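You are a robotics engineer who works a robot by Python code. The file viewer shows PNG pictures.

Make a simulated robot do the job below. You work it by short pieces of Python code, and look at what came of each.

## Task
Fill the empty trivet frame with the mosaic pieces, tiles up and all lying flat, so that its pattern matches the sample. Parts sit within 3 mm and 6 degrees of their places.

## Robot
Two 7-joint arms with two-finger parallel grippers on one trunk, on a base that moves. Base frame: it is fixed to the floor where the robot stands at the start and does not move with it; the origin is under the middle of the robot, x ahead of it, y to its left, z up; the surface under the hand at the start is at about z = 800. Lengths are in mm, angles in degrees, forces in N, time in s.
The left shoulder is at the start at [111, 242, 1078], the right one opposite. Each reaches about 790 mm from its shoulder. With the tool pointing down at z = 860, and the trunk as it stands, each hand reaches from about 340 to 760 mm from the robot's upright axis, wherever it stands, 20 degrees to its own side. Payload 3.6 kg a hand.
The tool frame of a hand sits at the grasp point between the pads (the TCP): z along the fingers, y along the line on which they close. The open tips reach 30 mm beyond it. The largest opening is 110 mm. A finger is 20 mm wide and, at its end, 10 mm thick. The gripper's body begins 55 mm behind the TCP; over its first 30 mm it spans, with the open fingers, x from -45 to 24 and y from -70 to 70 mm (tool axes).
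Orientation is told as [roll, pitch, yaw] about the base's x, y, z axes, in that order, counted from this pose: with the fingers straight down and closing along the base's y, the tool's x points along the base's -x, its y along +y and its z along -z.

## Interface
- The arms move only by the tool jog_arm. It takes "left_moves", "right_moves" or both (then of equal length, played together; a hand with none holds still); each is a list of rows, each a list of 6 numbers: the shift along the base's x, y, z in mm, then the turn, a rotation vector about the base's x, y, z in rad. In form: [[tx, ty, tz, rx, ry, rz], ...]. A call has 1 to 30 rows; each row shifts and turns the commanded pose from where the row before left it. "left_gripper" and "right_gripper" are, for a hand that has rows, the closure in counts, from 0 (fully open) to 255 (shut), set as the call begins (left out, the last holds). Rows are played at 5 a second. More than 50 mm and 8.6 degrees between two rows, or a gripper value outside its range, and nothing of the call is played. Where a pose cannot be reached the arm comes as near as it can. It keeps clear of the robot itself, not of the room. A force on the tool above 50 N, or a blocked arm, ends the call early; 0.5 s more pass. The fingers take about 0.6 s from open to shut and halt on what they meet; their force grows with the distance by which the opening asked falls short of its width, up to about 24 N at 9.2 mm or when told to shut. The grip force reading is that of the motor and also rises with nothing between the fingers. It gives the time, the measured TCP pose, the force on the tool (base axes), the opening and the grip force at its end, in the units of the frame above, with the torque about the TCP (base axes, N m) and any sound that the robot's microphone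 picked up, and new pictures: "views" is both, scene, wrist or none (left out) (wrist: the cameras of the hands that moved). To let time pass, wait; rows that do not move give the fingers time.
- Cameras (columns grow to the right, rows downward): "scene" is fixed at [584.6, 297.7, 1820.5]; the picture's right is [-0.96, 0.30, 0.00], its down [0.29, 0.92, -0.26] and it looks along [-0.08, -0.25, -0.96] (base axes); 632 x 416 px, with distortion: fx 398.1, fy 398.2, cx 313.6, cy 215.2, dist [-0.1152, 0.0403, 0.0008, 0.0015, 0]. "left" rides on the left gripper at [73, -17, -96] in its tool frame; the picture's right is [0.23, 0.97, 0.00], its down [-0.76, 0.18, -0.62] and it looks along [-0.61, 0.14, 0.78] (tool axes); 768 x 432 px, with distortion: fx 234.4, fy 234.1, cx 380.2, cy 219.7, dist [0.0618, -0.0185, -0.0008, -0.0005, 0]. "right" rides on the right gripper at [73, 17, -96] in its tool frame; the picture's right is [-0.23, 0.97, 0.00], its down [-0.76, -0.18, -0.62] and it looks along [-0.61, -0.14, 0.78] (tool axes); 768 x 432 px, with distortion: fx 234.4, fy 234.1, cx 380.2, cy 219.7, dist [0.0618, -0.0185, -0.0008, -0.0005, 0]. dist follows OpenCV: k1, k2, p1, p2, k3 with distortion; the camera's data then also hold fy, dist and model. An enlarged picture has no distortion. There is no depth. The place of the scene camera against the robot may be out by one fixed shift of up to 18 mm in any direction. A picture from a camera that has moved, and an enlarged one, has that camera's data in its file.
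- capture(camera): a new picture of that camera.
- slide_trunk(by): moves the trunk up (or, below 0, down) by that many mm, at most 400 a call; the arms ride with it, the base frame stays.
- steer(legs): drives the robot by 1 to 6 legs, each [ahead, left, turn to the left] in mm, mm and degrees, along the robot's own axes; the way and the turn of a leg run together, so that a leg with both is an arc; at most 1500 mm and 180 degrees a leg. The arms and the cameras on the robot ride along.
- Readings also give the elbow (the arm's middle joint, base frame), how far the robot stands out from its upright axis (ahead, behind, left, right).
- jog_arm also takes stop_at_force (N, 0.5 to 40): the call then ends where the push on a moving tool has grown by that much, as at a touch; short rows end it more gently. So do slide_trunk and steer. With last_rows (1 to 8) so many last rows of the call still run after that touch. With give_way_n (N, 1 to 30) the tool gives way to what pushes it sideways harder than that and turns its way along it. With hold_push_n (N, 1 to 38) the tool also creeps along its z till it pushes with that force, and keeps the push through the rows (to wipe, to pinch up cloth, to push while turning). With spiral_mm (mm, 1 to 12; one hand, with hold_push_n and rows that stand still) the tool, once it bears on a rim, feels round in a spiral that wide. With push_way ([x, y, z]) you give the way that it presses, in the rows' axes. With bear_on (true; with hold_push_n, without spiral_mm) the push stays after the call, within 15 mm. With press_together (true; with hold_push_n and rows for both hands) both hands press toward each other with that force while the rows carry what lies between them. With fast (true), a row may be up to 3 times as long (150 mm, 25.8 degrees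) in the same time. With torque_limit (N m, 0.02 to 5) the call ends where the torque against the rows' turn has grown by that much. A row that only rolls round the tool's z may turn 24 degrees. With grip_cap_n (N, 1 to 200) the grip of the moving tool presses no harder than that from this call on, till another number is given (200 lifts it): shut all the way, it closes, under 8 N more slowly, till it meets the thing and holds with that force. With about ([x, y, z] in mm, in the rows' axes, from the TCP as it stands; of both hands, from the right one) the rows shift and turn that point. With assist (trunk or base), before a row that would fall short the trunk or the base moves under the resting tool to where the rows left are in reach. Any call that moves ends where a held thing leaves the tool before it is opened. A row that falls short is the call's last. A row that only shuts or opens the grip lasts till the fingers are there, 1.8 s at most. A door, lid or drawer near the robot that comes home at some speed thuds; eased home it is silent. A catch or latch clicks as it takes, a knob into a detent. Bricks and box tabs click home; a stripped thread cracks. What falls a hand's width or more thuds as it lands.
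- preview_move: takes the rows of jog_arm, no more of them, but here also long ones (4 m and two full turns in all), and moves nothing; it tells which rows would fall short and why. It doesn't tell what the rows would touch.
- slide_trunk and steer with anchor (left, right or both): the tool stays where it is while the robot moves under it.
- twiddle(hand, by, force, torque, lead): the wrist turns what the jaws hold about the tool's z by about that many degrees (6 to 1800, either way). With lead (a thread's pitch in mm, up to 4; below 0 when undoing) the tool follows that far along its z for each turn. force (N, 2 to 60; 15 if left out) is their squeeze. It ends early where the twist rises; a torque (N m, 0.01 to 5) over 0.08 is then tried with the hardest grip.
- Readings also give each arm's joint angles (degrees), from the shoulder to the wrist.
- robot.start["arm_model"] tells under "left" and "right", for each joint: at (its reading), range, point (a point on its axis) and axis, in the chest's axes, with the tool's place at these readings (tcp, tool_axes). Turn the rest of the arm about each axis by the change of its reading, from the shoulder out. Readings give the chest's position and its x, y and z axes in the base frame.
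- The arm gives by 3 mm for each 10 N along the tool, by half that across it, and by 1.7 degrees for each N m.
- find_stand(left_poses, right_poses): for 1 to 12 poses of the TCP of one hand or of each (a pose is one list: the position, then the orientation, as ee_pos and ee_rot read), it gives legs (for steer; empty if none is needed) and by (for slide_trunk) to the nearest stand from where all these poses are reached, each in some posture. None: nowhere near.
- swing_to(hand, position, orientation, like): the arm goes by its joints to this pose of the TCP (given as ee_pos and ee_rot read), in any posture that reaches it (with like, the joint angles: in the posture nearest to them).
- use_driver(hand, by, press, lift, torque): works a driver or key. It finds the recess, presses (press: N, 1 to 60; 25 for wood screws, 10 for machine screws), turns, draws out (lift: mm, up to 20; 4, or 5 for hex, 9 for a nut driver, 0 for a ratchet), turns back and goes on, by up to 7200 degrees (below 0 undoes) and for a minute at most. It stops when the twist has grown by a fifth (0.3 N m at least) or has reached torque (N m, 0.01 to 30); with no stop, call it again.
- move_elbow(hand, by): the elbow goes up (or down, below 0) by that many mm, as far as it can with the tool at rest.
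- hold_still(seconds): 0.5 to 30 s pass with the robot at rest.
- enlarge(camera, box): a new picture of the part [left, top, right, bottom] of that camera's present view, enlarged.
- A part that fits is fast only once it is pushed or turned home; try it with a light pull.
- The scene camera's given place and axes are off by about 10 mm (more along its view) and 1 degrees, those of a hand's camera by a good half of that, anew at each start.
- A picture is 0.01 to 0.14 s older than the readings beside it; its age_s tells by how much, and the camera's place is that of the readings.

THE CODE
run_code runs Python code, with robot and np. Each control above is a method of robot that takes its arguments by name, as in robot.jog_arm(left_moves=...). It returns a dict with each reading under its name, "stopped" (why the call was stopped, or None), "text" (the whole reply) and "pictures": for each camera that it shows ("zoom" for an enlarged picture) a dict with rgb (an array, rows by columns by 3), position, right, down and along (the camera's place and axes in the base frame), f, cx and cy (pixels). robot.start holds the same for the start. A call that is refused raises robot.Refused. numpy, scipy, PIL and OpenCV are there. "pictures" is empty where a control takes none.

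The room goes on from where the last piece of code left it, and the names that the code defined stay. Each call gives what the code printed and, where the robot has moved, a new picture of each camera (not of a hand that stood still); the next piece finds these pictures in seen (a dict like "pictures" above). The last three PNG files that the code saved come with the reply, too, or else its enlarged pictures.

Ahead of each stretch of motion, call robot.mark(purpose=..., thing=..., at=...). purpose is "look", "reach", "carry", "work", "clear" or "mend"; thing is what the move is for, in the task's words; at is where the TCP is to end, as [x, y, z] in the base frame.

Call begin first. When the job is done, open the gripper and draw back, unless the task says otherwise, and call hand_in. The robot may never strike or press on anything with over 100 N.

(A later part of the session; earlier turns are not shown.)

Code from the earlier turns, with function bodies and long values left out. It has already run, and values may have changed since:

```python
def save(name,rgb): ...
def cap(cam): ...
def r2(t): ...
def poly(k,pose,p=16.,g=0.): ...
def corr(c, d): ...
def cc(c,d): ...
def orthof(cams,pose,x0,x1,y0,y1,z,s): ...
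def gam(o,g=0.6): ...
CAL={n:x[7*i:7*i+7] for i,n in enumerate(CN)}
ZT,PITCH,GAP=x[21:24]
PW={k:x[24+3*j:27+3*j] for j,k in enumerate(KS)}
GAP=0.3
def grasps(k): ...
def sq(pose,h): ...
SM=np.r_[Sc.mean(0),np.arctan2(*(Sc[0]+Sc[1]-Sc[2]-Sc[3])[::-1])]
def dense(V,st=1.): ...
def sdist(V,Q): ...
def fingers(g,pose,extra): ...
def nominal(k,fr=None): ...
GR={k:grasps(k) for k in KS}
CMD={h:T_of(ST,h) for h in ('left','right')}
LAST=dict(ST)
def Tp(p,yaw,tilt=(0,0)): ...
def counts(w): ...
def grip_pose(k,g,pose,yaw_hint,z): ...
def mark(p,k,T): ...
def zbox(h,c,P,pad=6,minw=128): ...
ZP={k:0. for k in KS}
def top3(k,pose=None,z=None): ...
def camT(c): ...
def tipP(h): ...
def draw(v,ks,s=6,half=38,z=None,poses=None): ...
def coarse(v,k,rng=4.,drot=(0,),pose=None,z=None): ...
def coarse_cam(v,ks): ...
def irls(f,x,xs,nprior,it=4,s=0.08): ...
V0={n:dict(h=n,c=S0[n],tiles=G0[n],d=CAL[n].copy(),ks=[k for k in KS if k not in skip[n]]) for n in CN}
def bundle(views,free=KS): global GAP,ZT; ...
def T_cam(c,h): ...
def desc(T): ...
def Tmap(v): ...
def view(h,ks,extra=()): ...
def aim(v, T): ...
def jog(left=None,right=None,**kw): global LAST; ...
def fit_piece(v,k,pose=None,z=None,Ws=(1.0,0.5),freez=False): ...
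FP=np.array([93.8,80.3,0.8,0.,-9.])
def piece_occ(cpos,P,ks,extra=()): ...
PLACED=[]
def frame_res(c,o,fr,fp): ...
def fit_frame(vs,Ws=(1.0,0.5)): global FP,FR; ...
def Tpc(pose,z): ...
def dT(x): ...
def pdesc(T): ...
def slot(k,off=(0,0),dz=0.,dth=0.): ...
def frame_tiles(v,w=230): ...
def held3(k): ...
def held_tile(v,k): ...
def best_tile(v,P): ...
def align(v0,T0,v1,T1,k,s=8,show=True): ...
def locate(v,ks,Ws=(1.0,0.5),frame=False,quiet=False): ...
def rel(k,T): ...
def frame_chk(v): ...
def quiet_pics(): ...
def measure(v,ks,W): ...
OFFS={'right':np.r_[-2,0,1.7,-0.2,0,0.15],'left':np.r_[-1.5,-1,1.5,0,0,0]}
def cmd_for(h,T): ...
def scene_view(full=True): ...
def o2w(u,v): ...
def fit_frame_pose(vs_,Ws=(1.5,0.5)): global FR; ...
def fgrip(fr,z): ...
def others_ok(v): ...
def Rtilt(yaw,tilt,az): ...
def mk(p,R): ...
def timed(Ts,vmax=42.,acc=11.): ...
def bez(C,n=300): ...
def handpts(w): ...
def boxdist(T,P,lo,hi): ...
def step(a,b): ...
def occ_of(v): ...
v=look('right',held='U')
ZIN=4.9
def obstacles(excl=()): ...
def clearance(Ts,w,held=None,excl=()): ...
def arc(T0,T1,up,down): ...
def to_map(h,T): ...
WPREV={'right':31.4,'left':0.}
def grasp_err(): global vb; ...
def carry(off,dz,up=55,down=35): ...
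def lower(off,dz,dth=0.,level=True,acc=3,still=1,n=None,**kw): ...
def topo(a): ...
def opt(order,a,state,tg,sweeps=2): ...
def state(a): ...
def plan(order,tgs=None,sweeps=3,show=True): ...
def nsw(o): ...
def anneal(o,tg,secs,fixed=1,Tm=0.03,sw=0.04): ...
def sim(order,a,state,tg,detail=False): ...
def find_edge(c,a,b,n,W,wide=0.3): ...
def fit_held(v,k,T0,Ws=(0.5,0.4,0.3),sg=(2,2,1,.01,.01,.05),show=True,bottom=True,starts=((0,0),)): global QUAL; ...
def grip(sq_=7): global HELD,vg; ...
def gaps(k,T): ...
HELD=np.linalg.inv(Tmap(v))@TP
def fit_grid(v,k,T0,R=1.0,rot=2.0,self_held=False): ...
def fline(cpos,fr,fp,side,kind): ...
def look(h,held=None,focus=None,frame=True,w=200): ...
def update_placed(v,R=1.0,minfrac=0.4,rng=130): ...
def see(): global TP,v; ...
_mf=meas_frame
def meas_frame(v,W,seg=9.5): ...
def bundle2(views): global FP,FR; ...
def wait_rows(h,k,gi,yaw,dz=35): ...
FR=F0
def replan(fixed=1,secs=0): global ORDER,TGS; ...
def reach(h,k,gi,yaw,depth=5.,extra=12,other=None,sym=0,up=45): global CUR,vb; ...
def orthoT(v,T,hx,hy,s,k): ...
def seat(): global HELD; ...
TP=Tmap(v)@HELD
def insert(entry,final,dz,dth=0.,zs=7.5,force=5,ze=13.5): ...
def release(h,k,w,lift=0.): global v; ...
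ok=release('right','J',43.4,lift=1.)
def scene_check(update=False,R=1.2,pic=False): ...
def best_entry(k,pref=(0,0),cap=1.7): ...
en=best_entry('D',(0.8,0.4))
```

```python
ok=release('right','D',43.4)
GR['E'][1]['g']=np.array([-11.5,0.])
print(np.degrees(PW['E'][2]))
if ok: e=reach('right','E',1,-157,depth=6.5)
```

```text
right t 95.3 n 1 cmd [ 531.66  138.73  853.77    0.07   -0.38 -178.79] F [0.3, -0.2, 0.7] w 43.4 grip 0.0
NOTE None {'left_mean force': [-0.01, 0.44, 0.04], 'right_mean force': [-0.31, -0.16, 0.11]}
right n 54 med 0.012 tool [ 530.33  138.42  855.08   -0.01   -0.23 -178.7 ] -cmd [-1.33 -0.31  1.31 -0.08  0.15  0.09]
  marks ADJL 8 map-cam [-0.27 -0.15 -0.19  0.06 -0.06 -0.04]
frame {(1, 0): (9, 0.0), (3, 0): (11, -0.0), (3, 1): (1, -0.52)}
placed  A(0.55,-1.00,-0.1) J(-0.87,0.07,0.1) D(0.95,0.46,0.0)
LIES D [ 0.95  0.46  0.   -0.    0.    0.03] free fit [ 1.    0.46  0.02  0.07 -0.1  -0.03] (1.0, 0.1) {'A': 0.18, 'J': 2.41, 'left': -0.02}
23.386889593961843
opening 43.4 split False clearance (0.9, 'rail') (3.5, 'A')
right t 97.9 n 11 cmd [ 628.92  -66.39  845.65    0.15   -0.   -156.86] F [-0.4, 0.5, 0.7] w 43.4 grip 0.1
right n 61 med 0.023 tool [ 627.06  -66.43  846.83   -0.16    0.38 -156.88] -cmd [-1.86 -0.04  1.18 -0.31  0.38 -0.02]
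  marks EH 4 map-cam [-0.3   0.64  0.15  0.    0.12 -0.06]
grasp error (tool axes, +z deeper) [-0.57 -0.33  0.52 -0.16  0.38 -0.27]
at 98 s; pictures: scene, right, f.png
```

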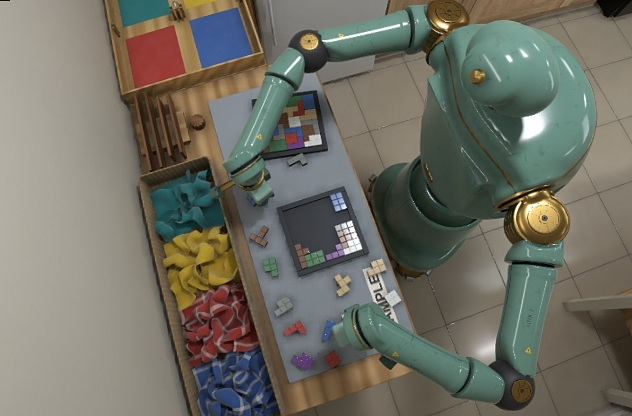

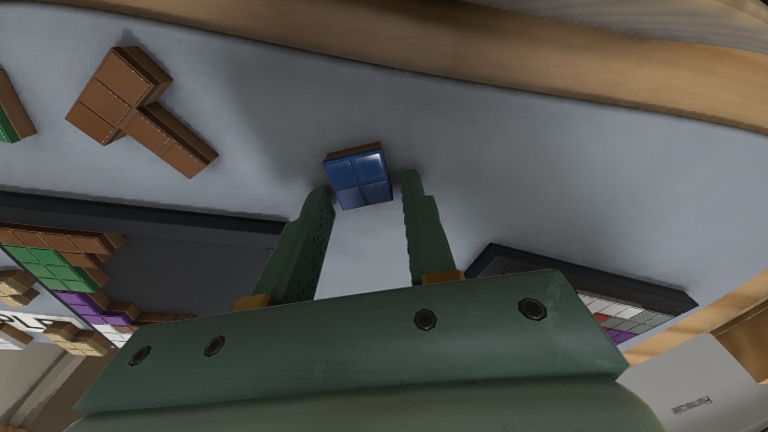

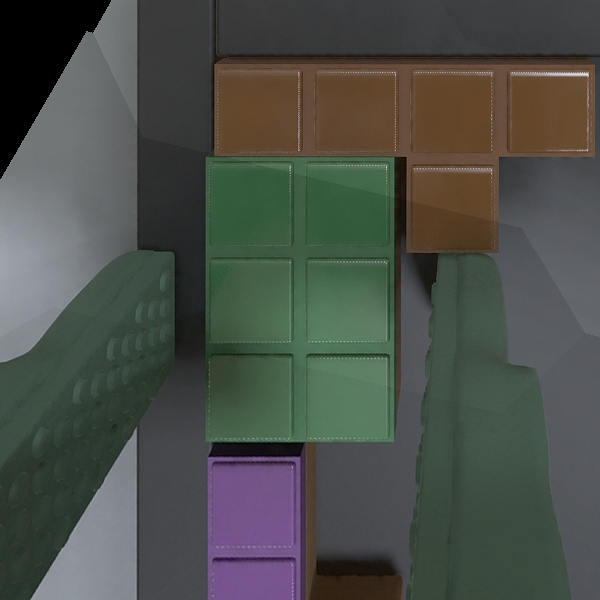

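```python
replan(); grip(); carry((-1.6,-2.0),16)
```

```text
EGBCTPIFOMHKNL 0.41 0.37 E(-1.2,-1.0|c 2.8,2.0) G(-0.4,0.8|c 1.9,1.2) B(0.4,1.2|c 0.9,1.9) C(0.4,-0.6|c 2.5,0.9) T(-0.4,1.0|c 2.5,1.2) P(-1.0,1.6|c 2.4,3.0) I(1.0,-0.4|c 2.6,2.5) F(1.0,-1.0|c 2.7,1.1) O(-1.0,-0.4|c 1.1,1.3) M(-1.6,-1.0|c 1.3,1.4) H(1.2,-1.2|c 1.0,1.1) K(1.4,1.0|c 1.1,2.5) N(0.0,-1.0|c 0.9,1.7) L(0.0,0.0|c 1.1,1.1)
right t 98.5 n 1 cmd [ 628.92  -66.39  845.65    0.15   -0.   -156.86] F [0.2, -0.5, 0.8] w 30.6 grip 14.2
NOTE None {'left_mean force': [-0.12, 0.31, -0.14], 'right_mean force': [0.38, 0.02, 0.18]}
grid [-0.35 -0.1   0.  ]
held E moved [-0.53 -0.04 -0.28] [0.03 0.02 0.07] q (1.0, 0.7) {0: (4, 0.05), 1: (12, 0.0), 2: (6, 0.0), 3: (10, -0.0), 101: (11, -0.02)}
tip in piece [-11.54   0.05  -6.75] [-11.5   0. ] [ -0.03   0.38 179.93]
clearance (3.6, 'A')
right t 100.9 n 10 cmd [ 531.03   88.57  866.3     0.11    0.38 -178.89] F [-0.4, -0.8, -0.3] w 30.6 grip 14.0
right n 80 med 0.017 tool [ 529.59   89.43  867.74    0.08    0.51 -178.49] -cmd [-1.44  0.86  1.44 -0.03  0.13  0.4 ]
  marks ADGMRU 7 map-cam [-0.49 -0.22  0.32  0.1   0.1  -0.06]
seat check [ 0.  0. -0.]
frame {(1, 0): (8, -0.01), (3, 0): (11, -0.01), (3, 1): (7, -0.64)}
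placed  A(0.56,-0.96,-0.2) D(1.00,0.52,-0.1)
AT E [-1.66 -0.86 15.71  0.12  0.13  0.14] tips over rest top 8.86 gaps {'A': 0.44}
at 101 s; pictures: scene, right, g.png, f.png
```

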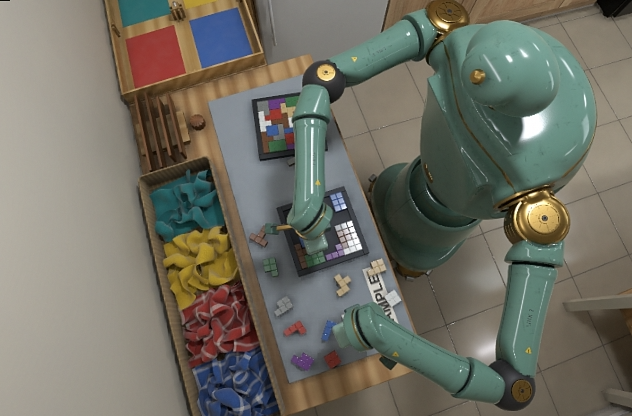

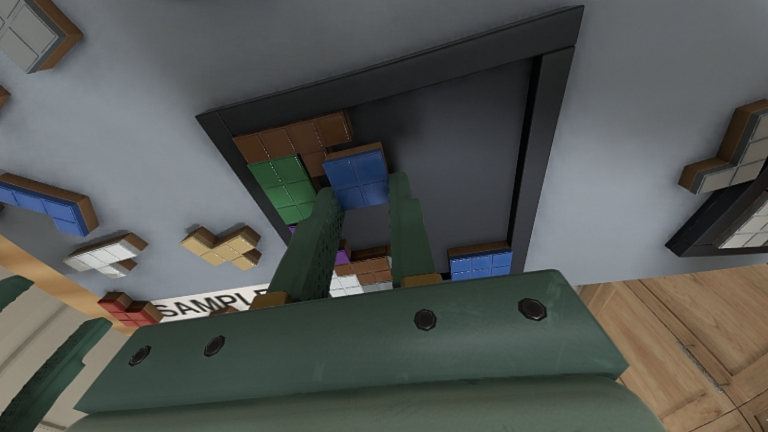

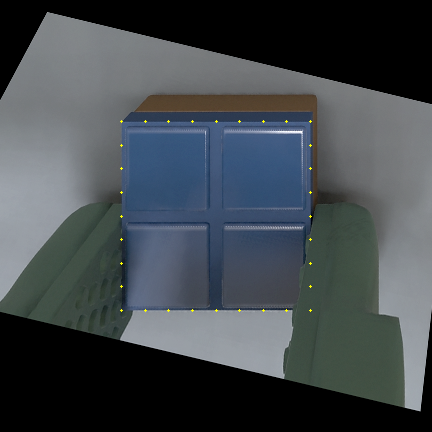

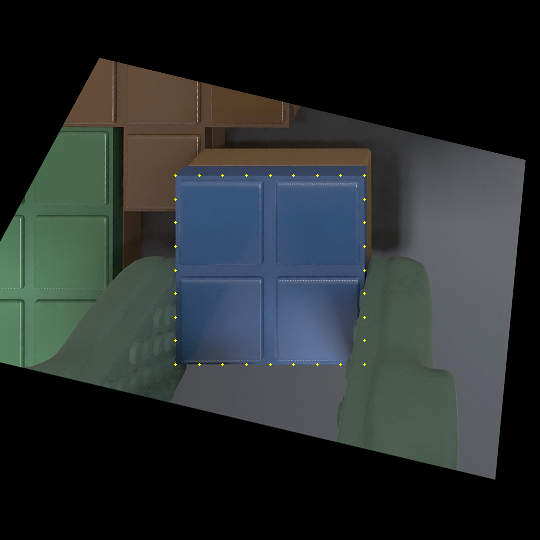

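```python
print(clearance([slot('E',(-1.3,-1.2),0.3)@np.linalg.inv(HELD)],37,excl='E'))
insert((-1.5,-2.0),(-1.35,-1.3),0.5)
```

```text
(3.6, 'A')
right t 102.8 n 8 cmd [ 531.3    88.22  850.88   -0.01    0.25 -179.04] F [0.7, -0.3, -0.3] w 30.6 grip 14.3
right n 58 med 0.025 tool [ 529.22   88.64  852.44   -0.04    0.54 -178.96] -cmd [-2.08  0.42  1.56 -0.03  0.29  0.08]
  marks ADM 6 map-cam [-0.63  0.21  0.8  -0.02  0.04 -0.08]
seat check [0.01 0.   0.05]
frame {(1, 0): (8, -0.0), (3, 1): (12, -0.03)}
placed  A(0.70,-1.02,-0.1) D(1.14,0.51,-0.1)
AT E [-2.07 -1.78  0.4  -0.    0.15 -0.32] tips over rest top -6.42 gaps {'A': 1.41}
at 103 s; pictures: scene, right, f.png
```

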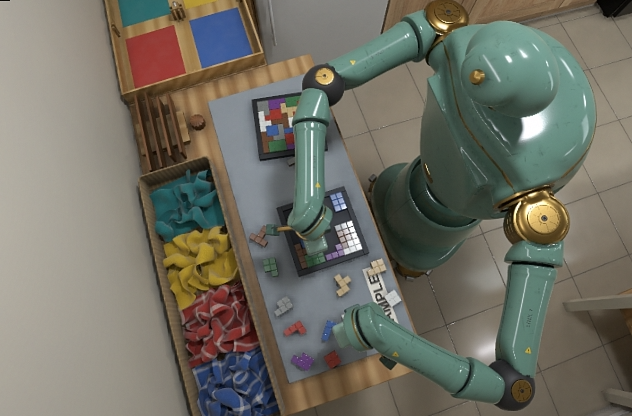

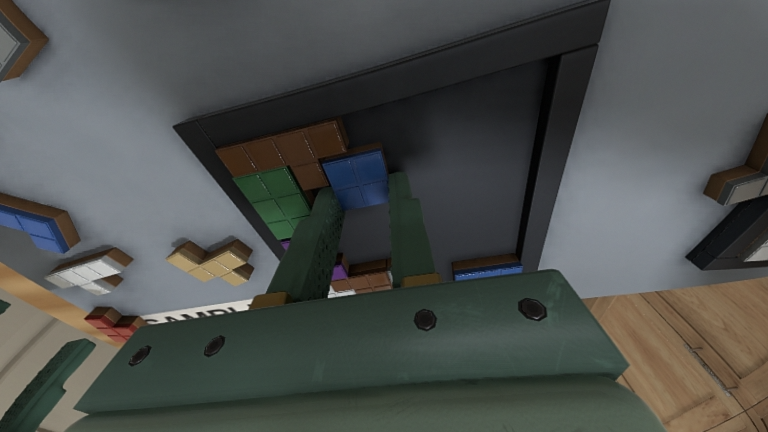

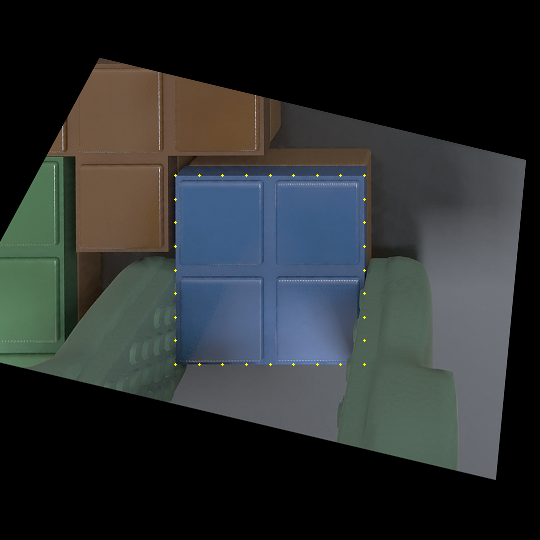

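```python
ok=release('right','E',38.0)
print(np.degrees(PW['G'][2]),[clearance([grip_pose('G',GR['G'][2],PW['G'],-79,ZT+25)],59.4,excl='G')])
if ok: e=reach('right','G',2,-79,depth=4.5)
```

```text
right t 103.4 n 1 cmd [ 531.3    88.22  850.88   -0.01    0.25 -179.04] F [-0.4, -0.1, 0.8] w 37.7 grip 0.1
NOTE None {'left_mean force': [-0.1, 0.15, 0.15], 'right_mean force': [0.02, 0.23, 0.07]}
right n 57 med 0.026 tool [ 529.95   88.85  852.69   -0.05    0.6  -178.95] -cmd [-1.35  0.63  1.81 -0.04  0.35  0.09]
  marks ADEM 7 map-cam [-1.24  0.22  1.42  0.   -0.01  0.04]
frame {(1, 0): (7, -0.01), (3, 1): (12, 0.01)}
placed  A(0.67,-1.02,-0.1) D(1.14,0.53,-0.1) E(-1.75,-1.67,-0.3 moved 0.31,0.11)
LIES E [-1.75 -1.67  0.   -0.    0.   -0.27] free fit [-1.54 -1.79  0.48 -0.15 -0.11 -0.23] (1.0, 0.2) {'A': 1.29}
101.30456849917674 [(-5.7, 'sample')]
opening 37.7 split True clearance (2.4, 'E') (2.3, 'E')
Traceback (most recent call last):
  File "code88", line 4, in <module>
    if ok: e=reach('right','G',2,-79,depth=4.5)
             ~~~~~^^^^^^^^^^^^^^^^^^^^^^^^^^^^^
  File "code74", line 18, in reach
    Ts=arc(CMD[h],T1,up,50 if not split else 25); cl=clearance([to_map(h,T) for T in Ts[12::3]],w1); print('opening',w1,'split',split,'clearance',c0,cl); assert cl[0]>min(2.4,max(c0[0],0.5))
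                                                                                                                                                                 ^^^^^^^^^^^^^^^^^^^^^^^^^^^^^
AssertionError
at 103 s; pictures: scene, right, f.png
```

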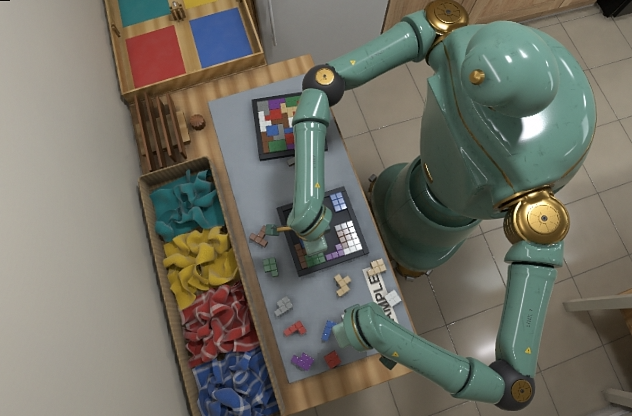

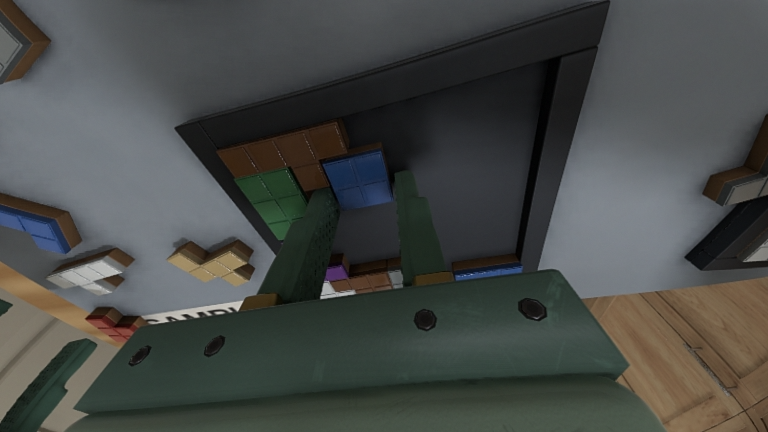

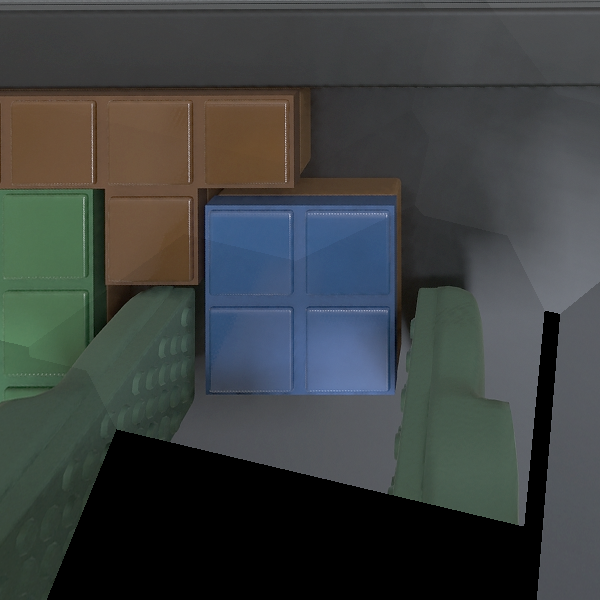

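```python
vs=scene_view(); cams=[cc(c,vs['d']) for c in vs['tiles']]
F0=FR.copy(); FR=SM.copy(); vs['placed']=[]; V0['right']['placed']=[]
for W in (2,1,.5):
    obs=[(cc(w['tiles'][0],w['d']),meas_frame(w,W)) for w in (V0['scene'],V0['right'],V0['left'])]; obs=[(c,o[o[:,0]%3==0]) for c,o in obs]; S0_=FR.copy()
    FR=irls(lambda x: np.concatenate([frame_res(c,o,x,FP) for c,o in obs]+[(x-S0_)*[.05,.05,5]]),FR.copy(),np.array([1,1,.01]),3)
print(SM,FR); SM=FR.copy(); FR=F0
for gx in (0,1,2,3,4,5):
    g=dict(GR['G'][2],g=np.array([gx,-4.])); print(gx,clearance([grip_pose('G',g,PW['G'],-79,ZT+25)],57.4,excl='G'))
g=dict(GR['G'][2],g=np.array([2.5,-4.])); im=orthof(cams,PW['G'],-50,50,-50,50,ZT,6)
for q in (fingers(g,PW['G'],5)-PW['G'][:2])@r2(PW['G'][2]): im[int((50-q[0])*6),int((50-q[1])*6)]=(255,255,0)
for q in (dense(sq(SM,94))-PW['G'][:2])@r2(PW['G'][2]):
    if np.abs(q).max()<49: im[int((50-q[0])*6),int((50-q[1])*6)]=(255,0,0)
save('f.png',im)
```

```text
[ 491.615 -241.557   -0.138] [ 491.262 -242.158   -0.14 ]
0 (-4.7, 'sample')
1 (-3.8, 'sample')
2 (-2.8, 'sample')
3 (-1.9, 'sample')
4 (-0.9, 'sample')
5 (0.0, 'sample')
at 103 s; pictures: f.png
```

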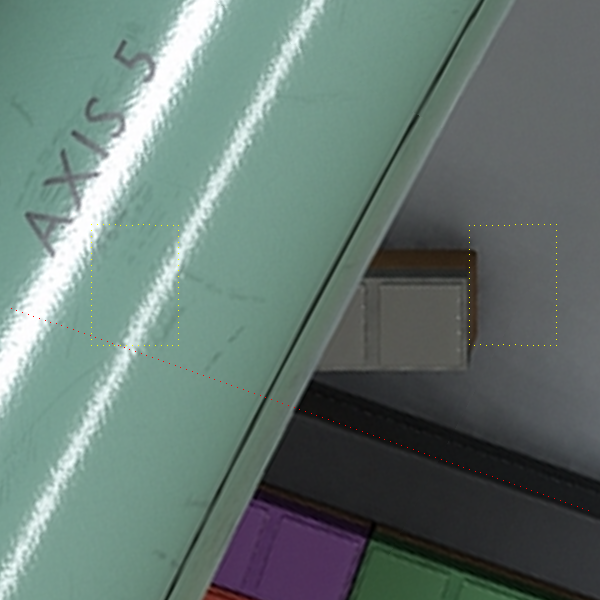

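```python
GR['G'].append(dict(ax=1,g=np.array([16.5,12.]),w=15.4)); WPREV['right']=30.2
e=reach('right','G',3,-79,depth=4.9,up=65)
```

```text
opening 37.7 split False clearance (2.4, 'E') (2.7, 'G')
right t 107.3 n 17 cmd [ 485.28 -116.88  847.25    0.15   -0.    -78.95] F [-0.5, 0.2, -0.9] w 37.7 grip 0.0
right n 20 med 0.014 tool [ 484.35 -117.56  848.75    0.07   -0.02  -78.6 ] -cmd [-0.93 -0.68  1.5  -0.08 -0.02  0.35]
  marks G 2 map-cam [-0.01 -0.31  0.78 -0.03  0.    0.03]
grasp error (tool axes, +z deeper) [-0.53  0.39  0.19  0.07 -0.02  0.1 ]
at 107 s; pictures: scene, right
```

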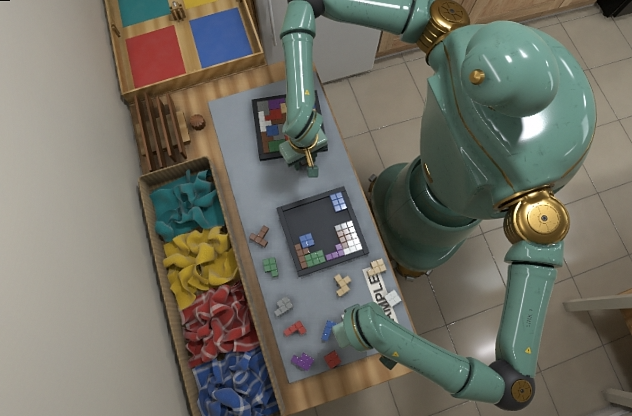

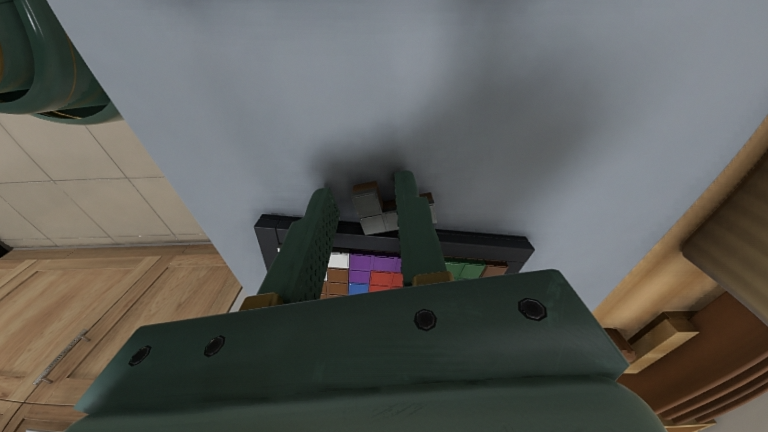

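```python
def carry(off,dz,up=55,down=35,dth=0.,skip=12):
    h,k=CUR['h'],CUR['k']; T1=slot(k,off,dz,np.radians(dth))@np.linalg.inv(HELD)
    Ts=arc(CMD[h],cmd_for(h,T1),up,down); cl=clearance([to_map(h,T) for T in Ts[skip::3]],CUR['g']['w'],held=k); print('clearance',cl); assert cl[0]>1.9
    rows=timed(Ts); pv=robot.preview_move(**{h+'_moves':rows})['text']; assert 'every row' in pv,pv
    mark('carry',k,slot(k,(0,0),3)@np.linalg.inv(HELD)); r=jog(**{h:rows}); assert not r['stopped']; see()
scene_check(); replan(); en=best_entry('G',(-2.5,0))
grip(sq_=8); carry(en[:2],16,skip=35)
```

```text
scene: frame [-0.01 -0.1   0.01] 51  U(0.30,-0.24,0.1|0.00,0.01) Q(-0.14,0.68,-0.1|0.00,0.00) R(0.16,1.02,1.0|0.01,-0.01) S(0.24,1.12,-0.2|0.00,0.00) A(1.38,-0.83,0.0|0.71,0.19) J(-0.69,0.16,0.1|0.19,0.09) D(1.09,0.56,-0.0|-0.05,0.03) E(-1.72,-1.43,-0.3|0.04,0.24)
GBCTPIFOMHKNL 0.41 0.38 G(-0.4,0.8|c 1.6,1.6) B(0.4,1.2|c 0.9,1.7) C(0.4,-0.6|c 2.5,0.9) T(-0.4,1.0|c 2.5,1.2) P(-1.0,1.6|c 2.4,3.0) I(1.0,-0.4|c 2.6,2.5) F(1.0,-1.0|c 2.7,1.1) O(-1.0,-0.4|c 1.1,1.3) M(-1.6,-1.0|c 1.3,1.4) H(1.2,-1.2|c 1.0,1.1) K(1.4,1.0|c 1.1,2.5) N(0.0,-1.0|c 0.9,1.7) L(0.0,0.0|c 1.1,1.1)
entry G [-3.55 -0.52 -0.05] gap 1.65
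right t 107.8 n 1 cmd [ 485.28 -116.88  847.25    0.15   -0.    -78.95] F [0.0, -0.3, -0.3] w 14.4 grip 17.5
NOTE None {'left_mean force': [0.45, 0.25, -0.13], 'right_mean force': [-0.14, 0.1, -0.57]}
grid [-1.81  -0.33  -0.007]
held G moved [-0.45 -0.04  0.86] [-0.18 -0.12 -0.32] q (1.0, 2.2) {0: (2, 0.05), 1: (6, -0.02), 3: (2, 0.01), 4: (5, 0.01), 5: (6, 0.0), 101: (5, 0.02), 103: (4, 0.02)}
tip in piece [16.34 12.15 -5.95] [16.5 12. ] [   0.18    0.05 -179.68]
clearance (2.8, 'D')
right t 111.5 n 17 cmd [ 536.15  114.17  867.1     0.33    0.05 -178.51] F [-0.3, 0.1, -0.8] w 14.4 grip 17.6
right n 71 med 0.032 tool [ 533.35  114.15  867.82    0.59    0.29 -178.33] -cmd [-2.8  -0.02  0.72  0.26  0.24  0.18]
  marks ACDEMU 7 map-cam [-1.92  0.47  0.19  0.09  0.06  0.06]
seat check [ 0.06 -0.04 -0.  ]
frame {(1, 0): (5, 0.02), (3, 0): (11, -0.0), (3, 1): (3, -0.66)}
placed  A(0.53,-0.93,0.1) D(1.01,0.52,-0.1) E(-1.74,-1.54,-0.2)
AT G [-5.06 -0.12 15.    0.41  0.23 -0.08] tips over rest top 8.85 gaps {'D': 1.14, 'E': 2.05}
at 112 s; pictures: scene, right, g.png, f.png
```

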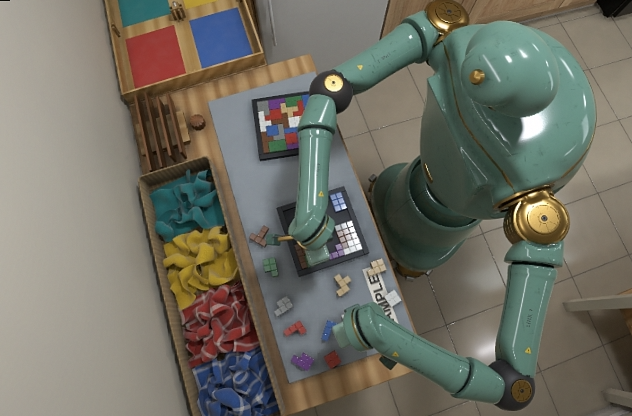

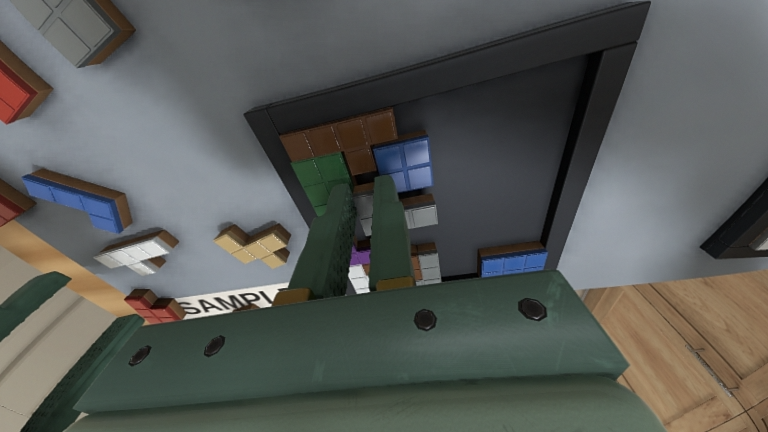

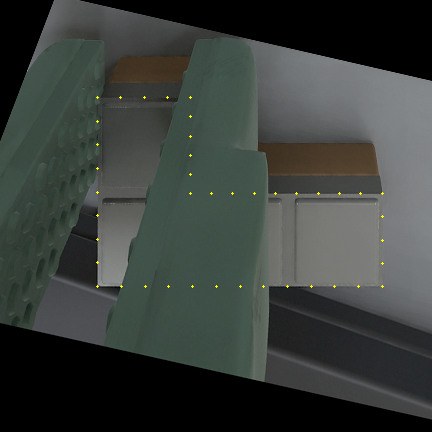

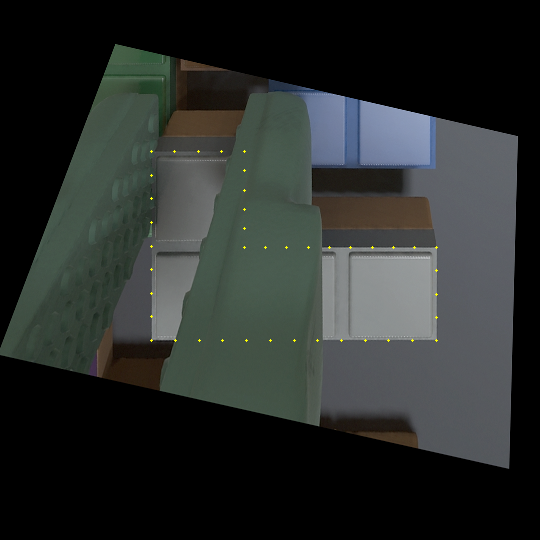

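```python
def insert(entry,final,dz,dth=0.,zs=7.5,force=5,ze=13.5,dth1=None):
    h,k=CUR['h'],CUR['k']; cur=rel(k,TP); z0=cur[2]; pre=[]; entry=np.array(entry,float); final=np.array(final,float); dth1=dth if dth1 is None else dth1
    if np.linalg.norm(cur[:2]-entry)>0.7 and z0>ze+1.0: pre=[z0-(z0-ze)*.1,z0-(z0-ze)*.3]; z0=pre[-1]
    n=int(np.ceil((z0-dz+np.linalg.norm(final-entry))/3.0))+1; u=np.linspace(0,1,n+1)[1:]; zz=z0+(dz-z0)*(0.45*(3*u**2-2*u**3)+0.55*np.sin(u*np.pi/2))
    C0=CMD[h]; rows=[]; zb=0.7*((Tmap(v)[2,3]-v['cmd'][2,3])-OFFS[h][2]); zb=max(zb,0.4*zb)
    for z in pre+list(zz):
        f=np.clip((zs-z)/max(zs-dz,1e-3),0,1)**1.5; off=entry*(1-f)+final*f
        C1=aim(v,slot(k,off,z+zb*(cur[2]-z)/(cur[2]-dz),np.radians(dth*(1-f)+dth1*f))@np.linalg.inv(HELD)); rows.append(step(C0,C1)); C0=C1
    r=jog(**{h:rows},stop_at_force=force)
    if r['stopped']: CMD[h]=cmd_for(h,T_cam(cap(h),h))
    see()
insert((-4.7,-0.5),(-0.9,0.65),7.5,zs=11.5)
```

```text
right t 112.7 n 5 cmd [ 540.18  115.23  859.3    -0.08   -0.18 -178.43] F [0.0, 0.1, 0.5] w 14.4 grip 16.9
right n 69 med 0.048 tool [ 537.75  114.83  860.61   -0.08    0.07 -178.25] -cmd [-2.43 -0.4   1.31  0.    0.25  0.18]
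  marks ACDEM 7 map-cam [-2.17  1.17  0.83  0.12  0.13  0.03]
seat check [ 0.06 -0.04 -0.  ]
frame {(1, 0): (5, 0.0), (3, 0): (3, 0.49), (3, 1): (11, -0.06)}
placed  A(0.84,-1.07,-0.1 moved 0.30,-0.13) E(-1.15,-1.77,0.0 moved 0.59,-0.22)
AT G [-0.54  0.15  7.87 -0.25  0.02  0.01] tips over rest top 1.83 gaps {'A': 1.94, 'D': 0.94, 'E': -0.04}
at 113 s; pictures: scene, right, f.png
```

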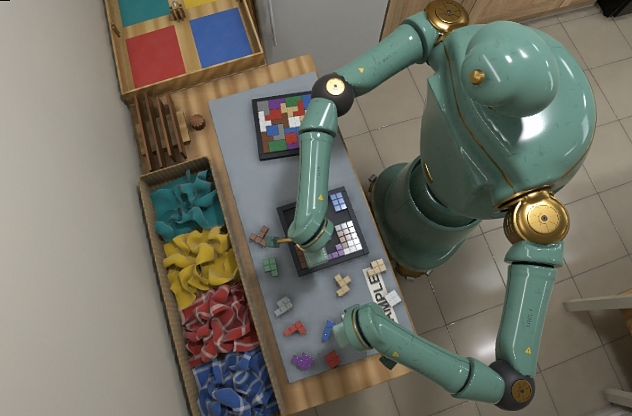

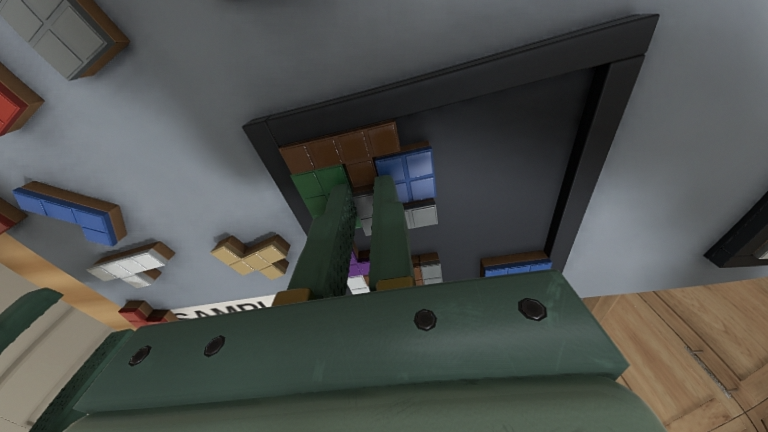

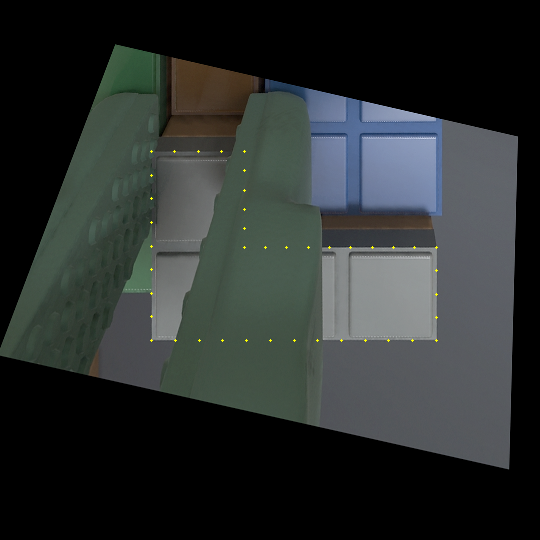

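```python
def meas_frame(v,W,seg=9.5):
    o=_mf(v,W); o=o[o[:,0]%3!=2]
    for s in range(4):
        if (o[:,0]==3*s).sum()>=3: o=o[o[:,0]!=3*s+1]
    return o
v['d']=CAL['right'].copy(); coarse_cam(v,v['mat']); locate(v,v['mat'],Ws=(1.2,.7,.4),frame=True); TP=Tmap(v)@HELD; print(rel('G',TP))
ok=release('right','G',27.4)
```

```text
right n 67 med 0.028 tool [ 537.37  115.    860.31   -0.05    0.03 -178.3 ] -cmd [-2.81 -0.23  1.01  0.03  0.21  0.13]
[-0.92  0.36  7.55 -0.22 -0.03 -0.05]
right t 113.3 n 1 cmd [ 540.18  115.23  859.3    -0.08   -0.18 -178.43] F [-0.8, -1.4, 0.0] w 27.4 grip 0.1
NOTE None {'left_mean force': [-0.23, 0.06, -0.48], 'right_mean force': [0.05, 0.04, -0.14]}
right n 55 med 0.046 tool [ 537.86  115.46  860.61   -0.07    0.05 -178.3 ] -cmd [-2.32  0.23  1.31  0.01  0.23  0.13]
  marks ACDEGJM 7 map-cam [-2.56  1.55  0.54  0.14  0.11 -0.05]
frame {(1, 0): (4, 0.1), (3, 0): (9, -0.0)}
placed  A(0.47,-0.89,0.0 moved -0.36,0.17) D(0.95,0.56,0.0) E(-1.40,-1.50,-0.2 moved -0.24,0.27)
LIES G [-0.92  0.36  0.   -0.    0.   -0.05] free fit [-0.59  0.44  0.51 -1.35 -0.86  1.12] (0.95, 0.8) {'A': 1.95, 'D': 0.76, 'E': 0.08}
at 113 s; pictures: scene, right, f.png
```

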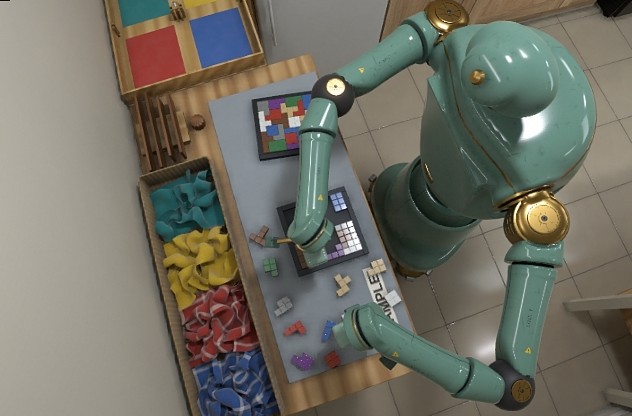

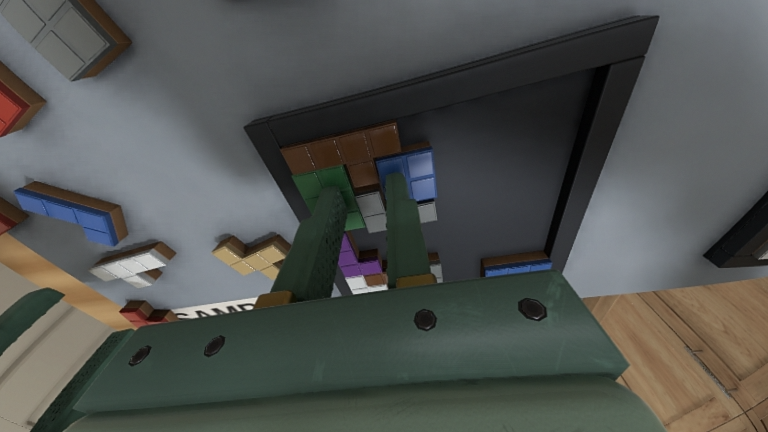

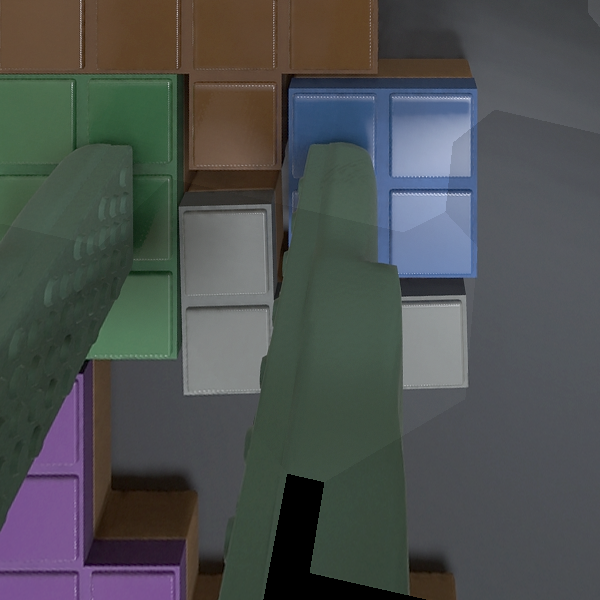

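```python
PW['G']=PW['G']+[-4.3,0,np.radians(1.4)]; o=fit_grid(v,'G',Tpc(PW['G'],ZT+ZIN),R=1.5); PW['G']=np.r_[o[0][:2,3],np.arctan2(o[0][1,0],o[0][0,0])]; print(rel('G',o[0]))
Ts=arc(CMD['right'],Tp([480,-230,1000],-178.5),50,0); print(clearance([to_map('right',T) for T in Ts[12::3]],27.4))
e=reach('left','B',0,-83,depth=4.6,other={'right':timed(Ts)},up=0); WPREV['right']=0
```

```text
[-4.51  0.33  0.   -0.    0.    1.5 ]
(9.3, 'D')
opening 43.4 split False clearance (99, '') (2.2, 'L')
Traceback (most recent call last):
  File "code94", line 4, in <module>
    e=reach('left','B',0,-83,depth=4.6,other={'right':timed(Ts)},up=0); WPREV['right']=0
  File "code74", line 18, in reach
    Ts=arc(CMD[h],T1,up,50 if not split else 25); cl=clearance([to_map(h,T) for T in Ts[12::3]],w1); print('opening',w1,'split',split,'clearance',c0,cl); assert cl[0]>min(2.4,max(c0[0],0.5))
                                                                                                                                                                 ^^^^^^^^^^^^^^^^^^^^^^^^^^^^^
AssertionError
at 113 s; pictures: none, as the robot has not moved
```

```python
Ts=arc(CMD['right'],Tp([480,-230,1000],-178.5),50,0)
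e=reach('left','B',0,-83,depth=4.6,extra=8.5,other={'right':timed(Ts)},up=0); WPREV['right']=0
def side_view(update=False,R=1.2,pic=True):
    c=cap('right'); w=dict(h='right',c=c,tiles=[],T=T_cam(c,'right'),w=LAST['right_gripper_width'],cmd=CMD['right'].copy(),d=CAL['right'].copy(),placed=list(PLACED),ks=list(PLACED)); c2=corr(c,w['d'])
    for y0,y1 in ((-100,0),(-10,100)):
        for x0,x1 in ((-100,-25),(-40,40),(25,100)):
            P=np.array([[x,y] for x in (x0,x1) for y in (y0,y1)])@r2(FR[2]).T+FR[:2]; w['tiles'].append(zbox('right',c2,np.c_[P,np.full(4,ZT)],pad=3))
    if pic: save('s.png',gam(orthof([cc(c,w['d']) for c in w['tiles']],FR,-100,100,-100,100,ZT+ZIN,4.5),.85))
    return w
w=side_view(); scene_check(); quiet_pics()
```

```text
opening 39.9 split False clearance (99, '') (3.4, 'L')
left t 116.3 n 13 cmd [496.31 324.76 847.35  -0.05   0.   -83.01] F [-0.6, 0.4, 0.2] w 39.6 grip 0.0
right t 116.3 n 13 cmd [ 480.  -230.  1000.    -0.     0.  -178.5] F [0.1, -0.5, 0.1] w 27.4 grip 0.0
left n 165 med 0.034 tool [495.24 323.   849.36   0.17   0.13 -83.19] -cmd [-1.07 -1.76  2.01  0.22  0.13 -0.18]
  marks BFIKLNP 7 map-cam [-0.74 -1.52  1.71 -0.04 -0.07 -0.06]
grasp error (tool axes, +z deeper) [-0.14 -0.25 -0.11  0.17  0.13 -0.18]
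scene: frame [-0.02 -0.12  0.01] 36  U(0.32,-0.24,0.1|0.02,0.02) Q(-0.14,0.68,-0.1|0.00,0.00) R(0.16,1.03,1.0|0.01,0.00) S(0.24,1.13,-0.2|0.00,0.01) A(0.64,-0.80,-0.1|0.17,0.09) J(-0.69,0.19,0.1|0.19,0.12) D(1.10,0.61,0.1|0.15,0.05) E(-1.35,-1.39,-0.2|0.05,0.11) G(-4.27,0.37,1.4|0.24,0.04)
at 116 s; pictures: scene, right, left, s.png
```

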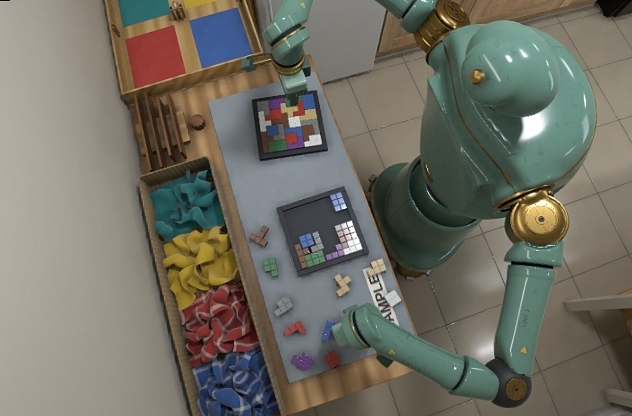

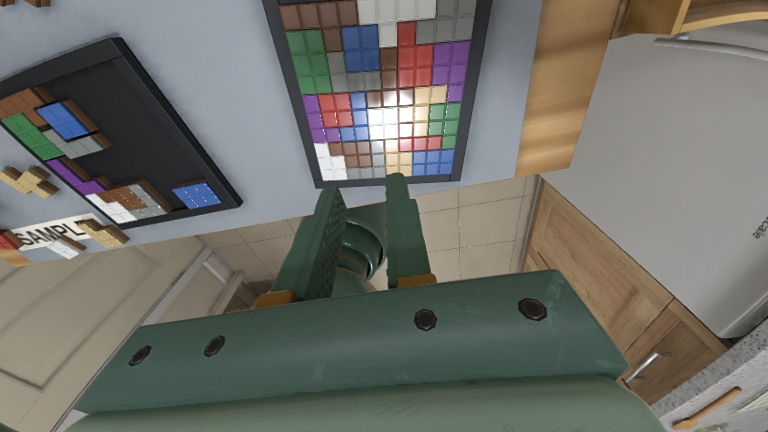

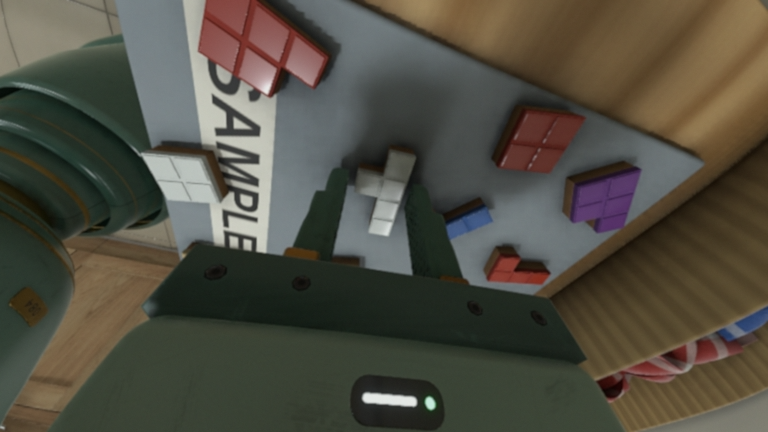

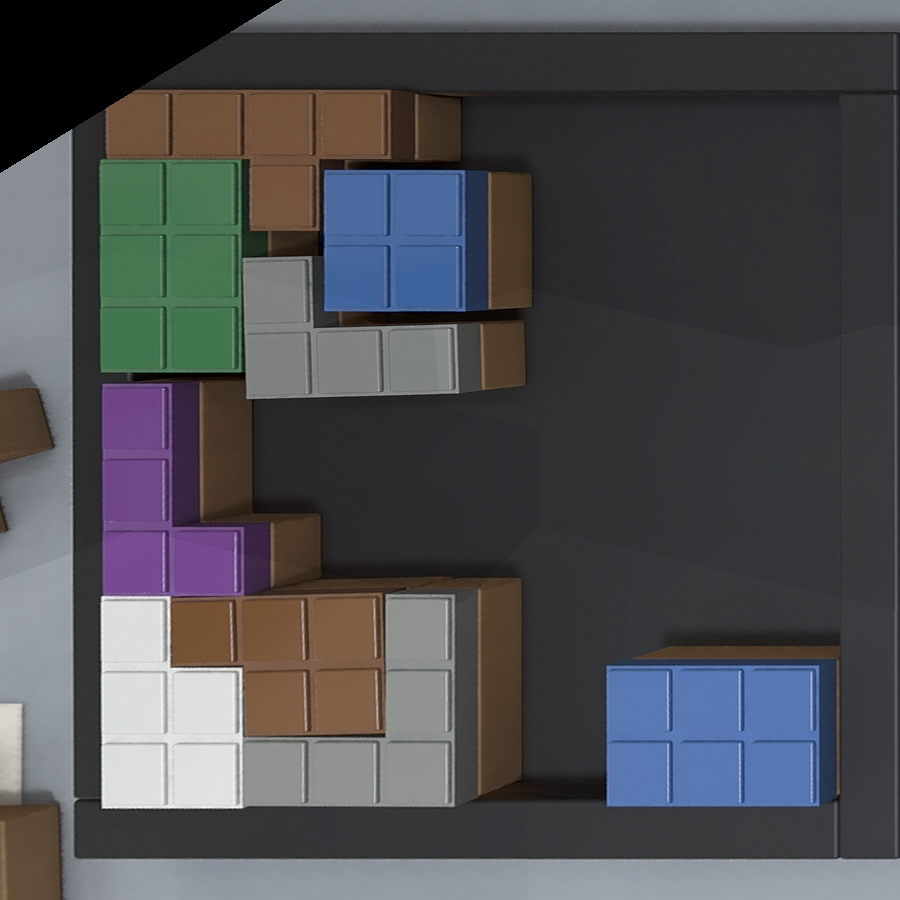

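```python
for j in 'QRSU': PW[j][:2]-=[0.13,0.12]
en=best_entry('B',(0,-1.5)); grip(); carry(en[:2],16)
```

```text
entry B [-0.59 -2.97 -0.  ] gap 1.03
left t 117.4 n 1 cmd [496.31 324.76 847.35  -0.05   0.   -83.01] F [-0.1, 0.9, 2.2] w 30.5 grip 14.7
NOTE None {'left_mean force': [0.02, -0.43, 0.82], 'right_mean force': [0.14, -0.2, 0.19]}
grid [-0.38   0.86   0.002]
held B moved [-0.31  0.72 -0.26] [0.14 0.12 0.14] q (1.0, 1.0) {0: (5, 0.01), 1: (4, 0.02), 2: (6, -0.02), 3: (14, 0.0), 4: (6, 0.02), 5: (1, 0.03), 6: (6, -0.0), 104: (5, -0.01), 106: (5, -0.03)}
tip in piece [-4.48  0.63 -4.25] [-4.8  1.5] [  0.04  -0.12 -90.14]
clearance (3.5, 'E')
left t 120.1 n 12 cmd [559.9   59.77 868.6   -0.01  -0.12 -88.72] F [0.3, -0.4, -0.6] w 30.5 grip 14.6
left n 98 med 0.022 tool [559.32  58.28 869.74  -0.14  -0.07 -88.55] -cmd [-0.58 -1.49  1.14 -0.13  0.05  0.17]
  marks ADEGHORSU 10 map-cam [ 0.85 -1.26  1.71 -0.05 -0.01 -0.1 ]
seat check [-0.02 -0.01 -0.05]
frame {(0, 0): (10, 0.02), (2, 0): (12, 0.01), (3, 0): (13, -0.02)}
placed  R(-0.09,0.70,1.4 moved -0.12,-0.21) S(0.03,1.00,-0.1) A(0.48,-0.97,-0.0) D(1.01,0.41,0.0) E(-1.40,-1.47,-0.2) G(-4.40,0.31,1.5)
AT B [-0.29 -3.05 15.23 -0.18  0.05  0.16] tips over rest top 10.94 gaps {'A': 2.66, 'E': 1.59, 'far': 0.65}
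at 120 s; pictures: scene, left, g.png, f.png
```

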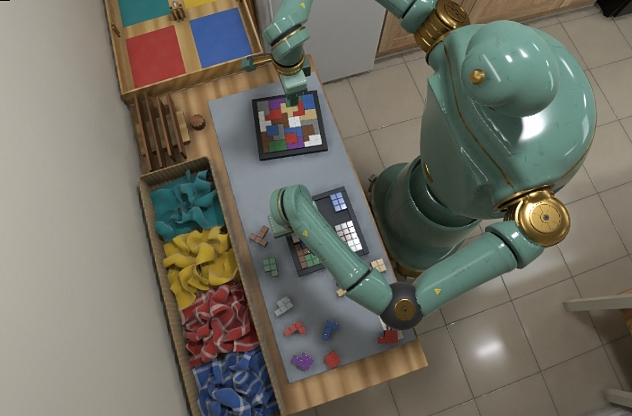

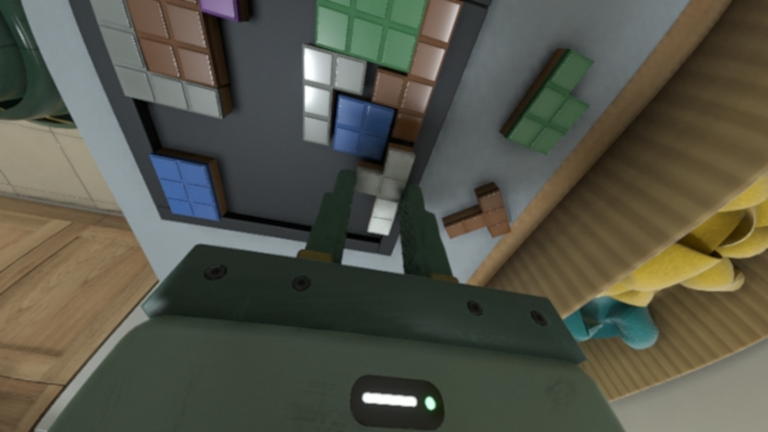

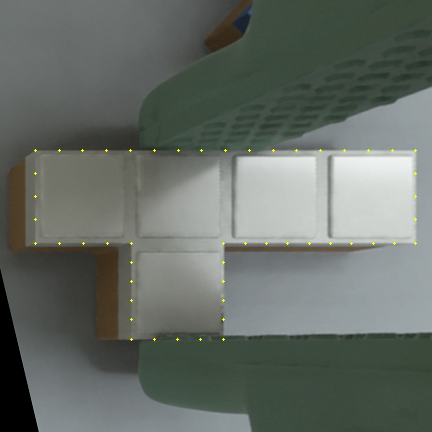

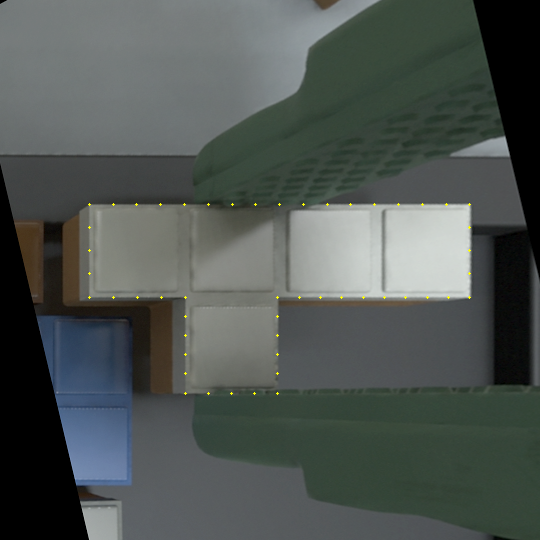

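```python
insert((-0.75,-2.9),(0.15,0.75),1.2,zs=8)
```

```text
left t 121.9 n 7 cmd [560.22  63.5  854.35   0.17  -0.17 -88.88] F [0.5, 0.7, 0.5] w 30.8 grip 14.4
left n 84 med 0.02 tool [559.23  62.   855.88   0.32  -0.22 -89.05] -cmd [-0.99 -1.5   1.53  0.15 -0.05 -0.17]
  marks ADEGHORSU 9 map-cam [-0.87 -0.04  2.17 -0.12 -0.01 -0.03]
seat check [-0.04  0.03 -0.  ]
frame {(0, 0): (8, 0.01), (2, 0): (12, -0.0), (3, 1): (2, 0.02)}
placed  R(-0.09,0.76,1.3) S(0.01,1.04,-0.2) A(0.47,0.23,-0.0 moved -0.01,1.20) D(1.00,0.43,-0.0) E(-1.26,-0.36,0.6 moved 0.13,1.10) G(-4.41,0.32,1.5)
AT B [-0.22  0.84  1.39  0.28 -0.1  -0.34] tips over rest top -3.02 gaps {'A': -0.12, 'E': -0.8, 'far': 0.46}
at 122 s; pictures: scene, left, f.png
```

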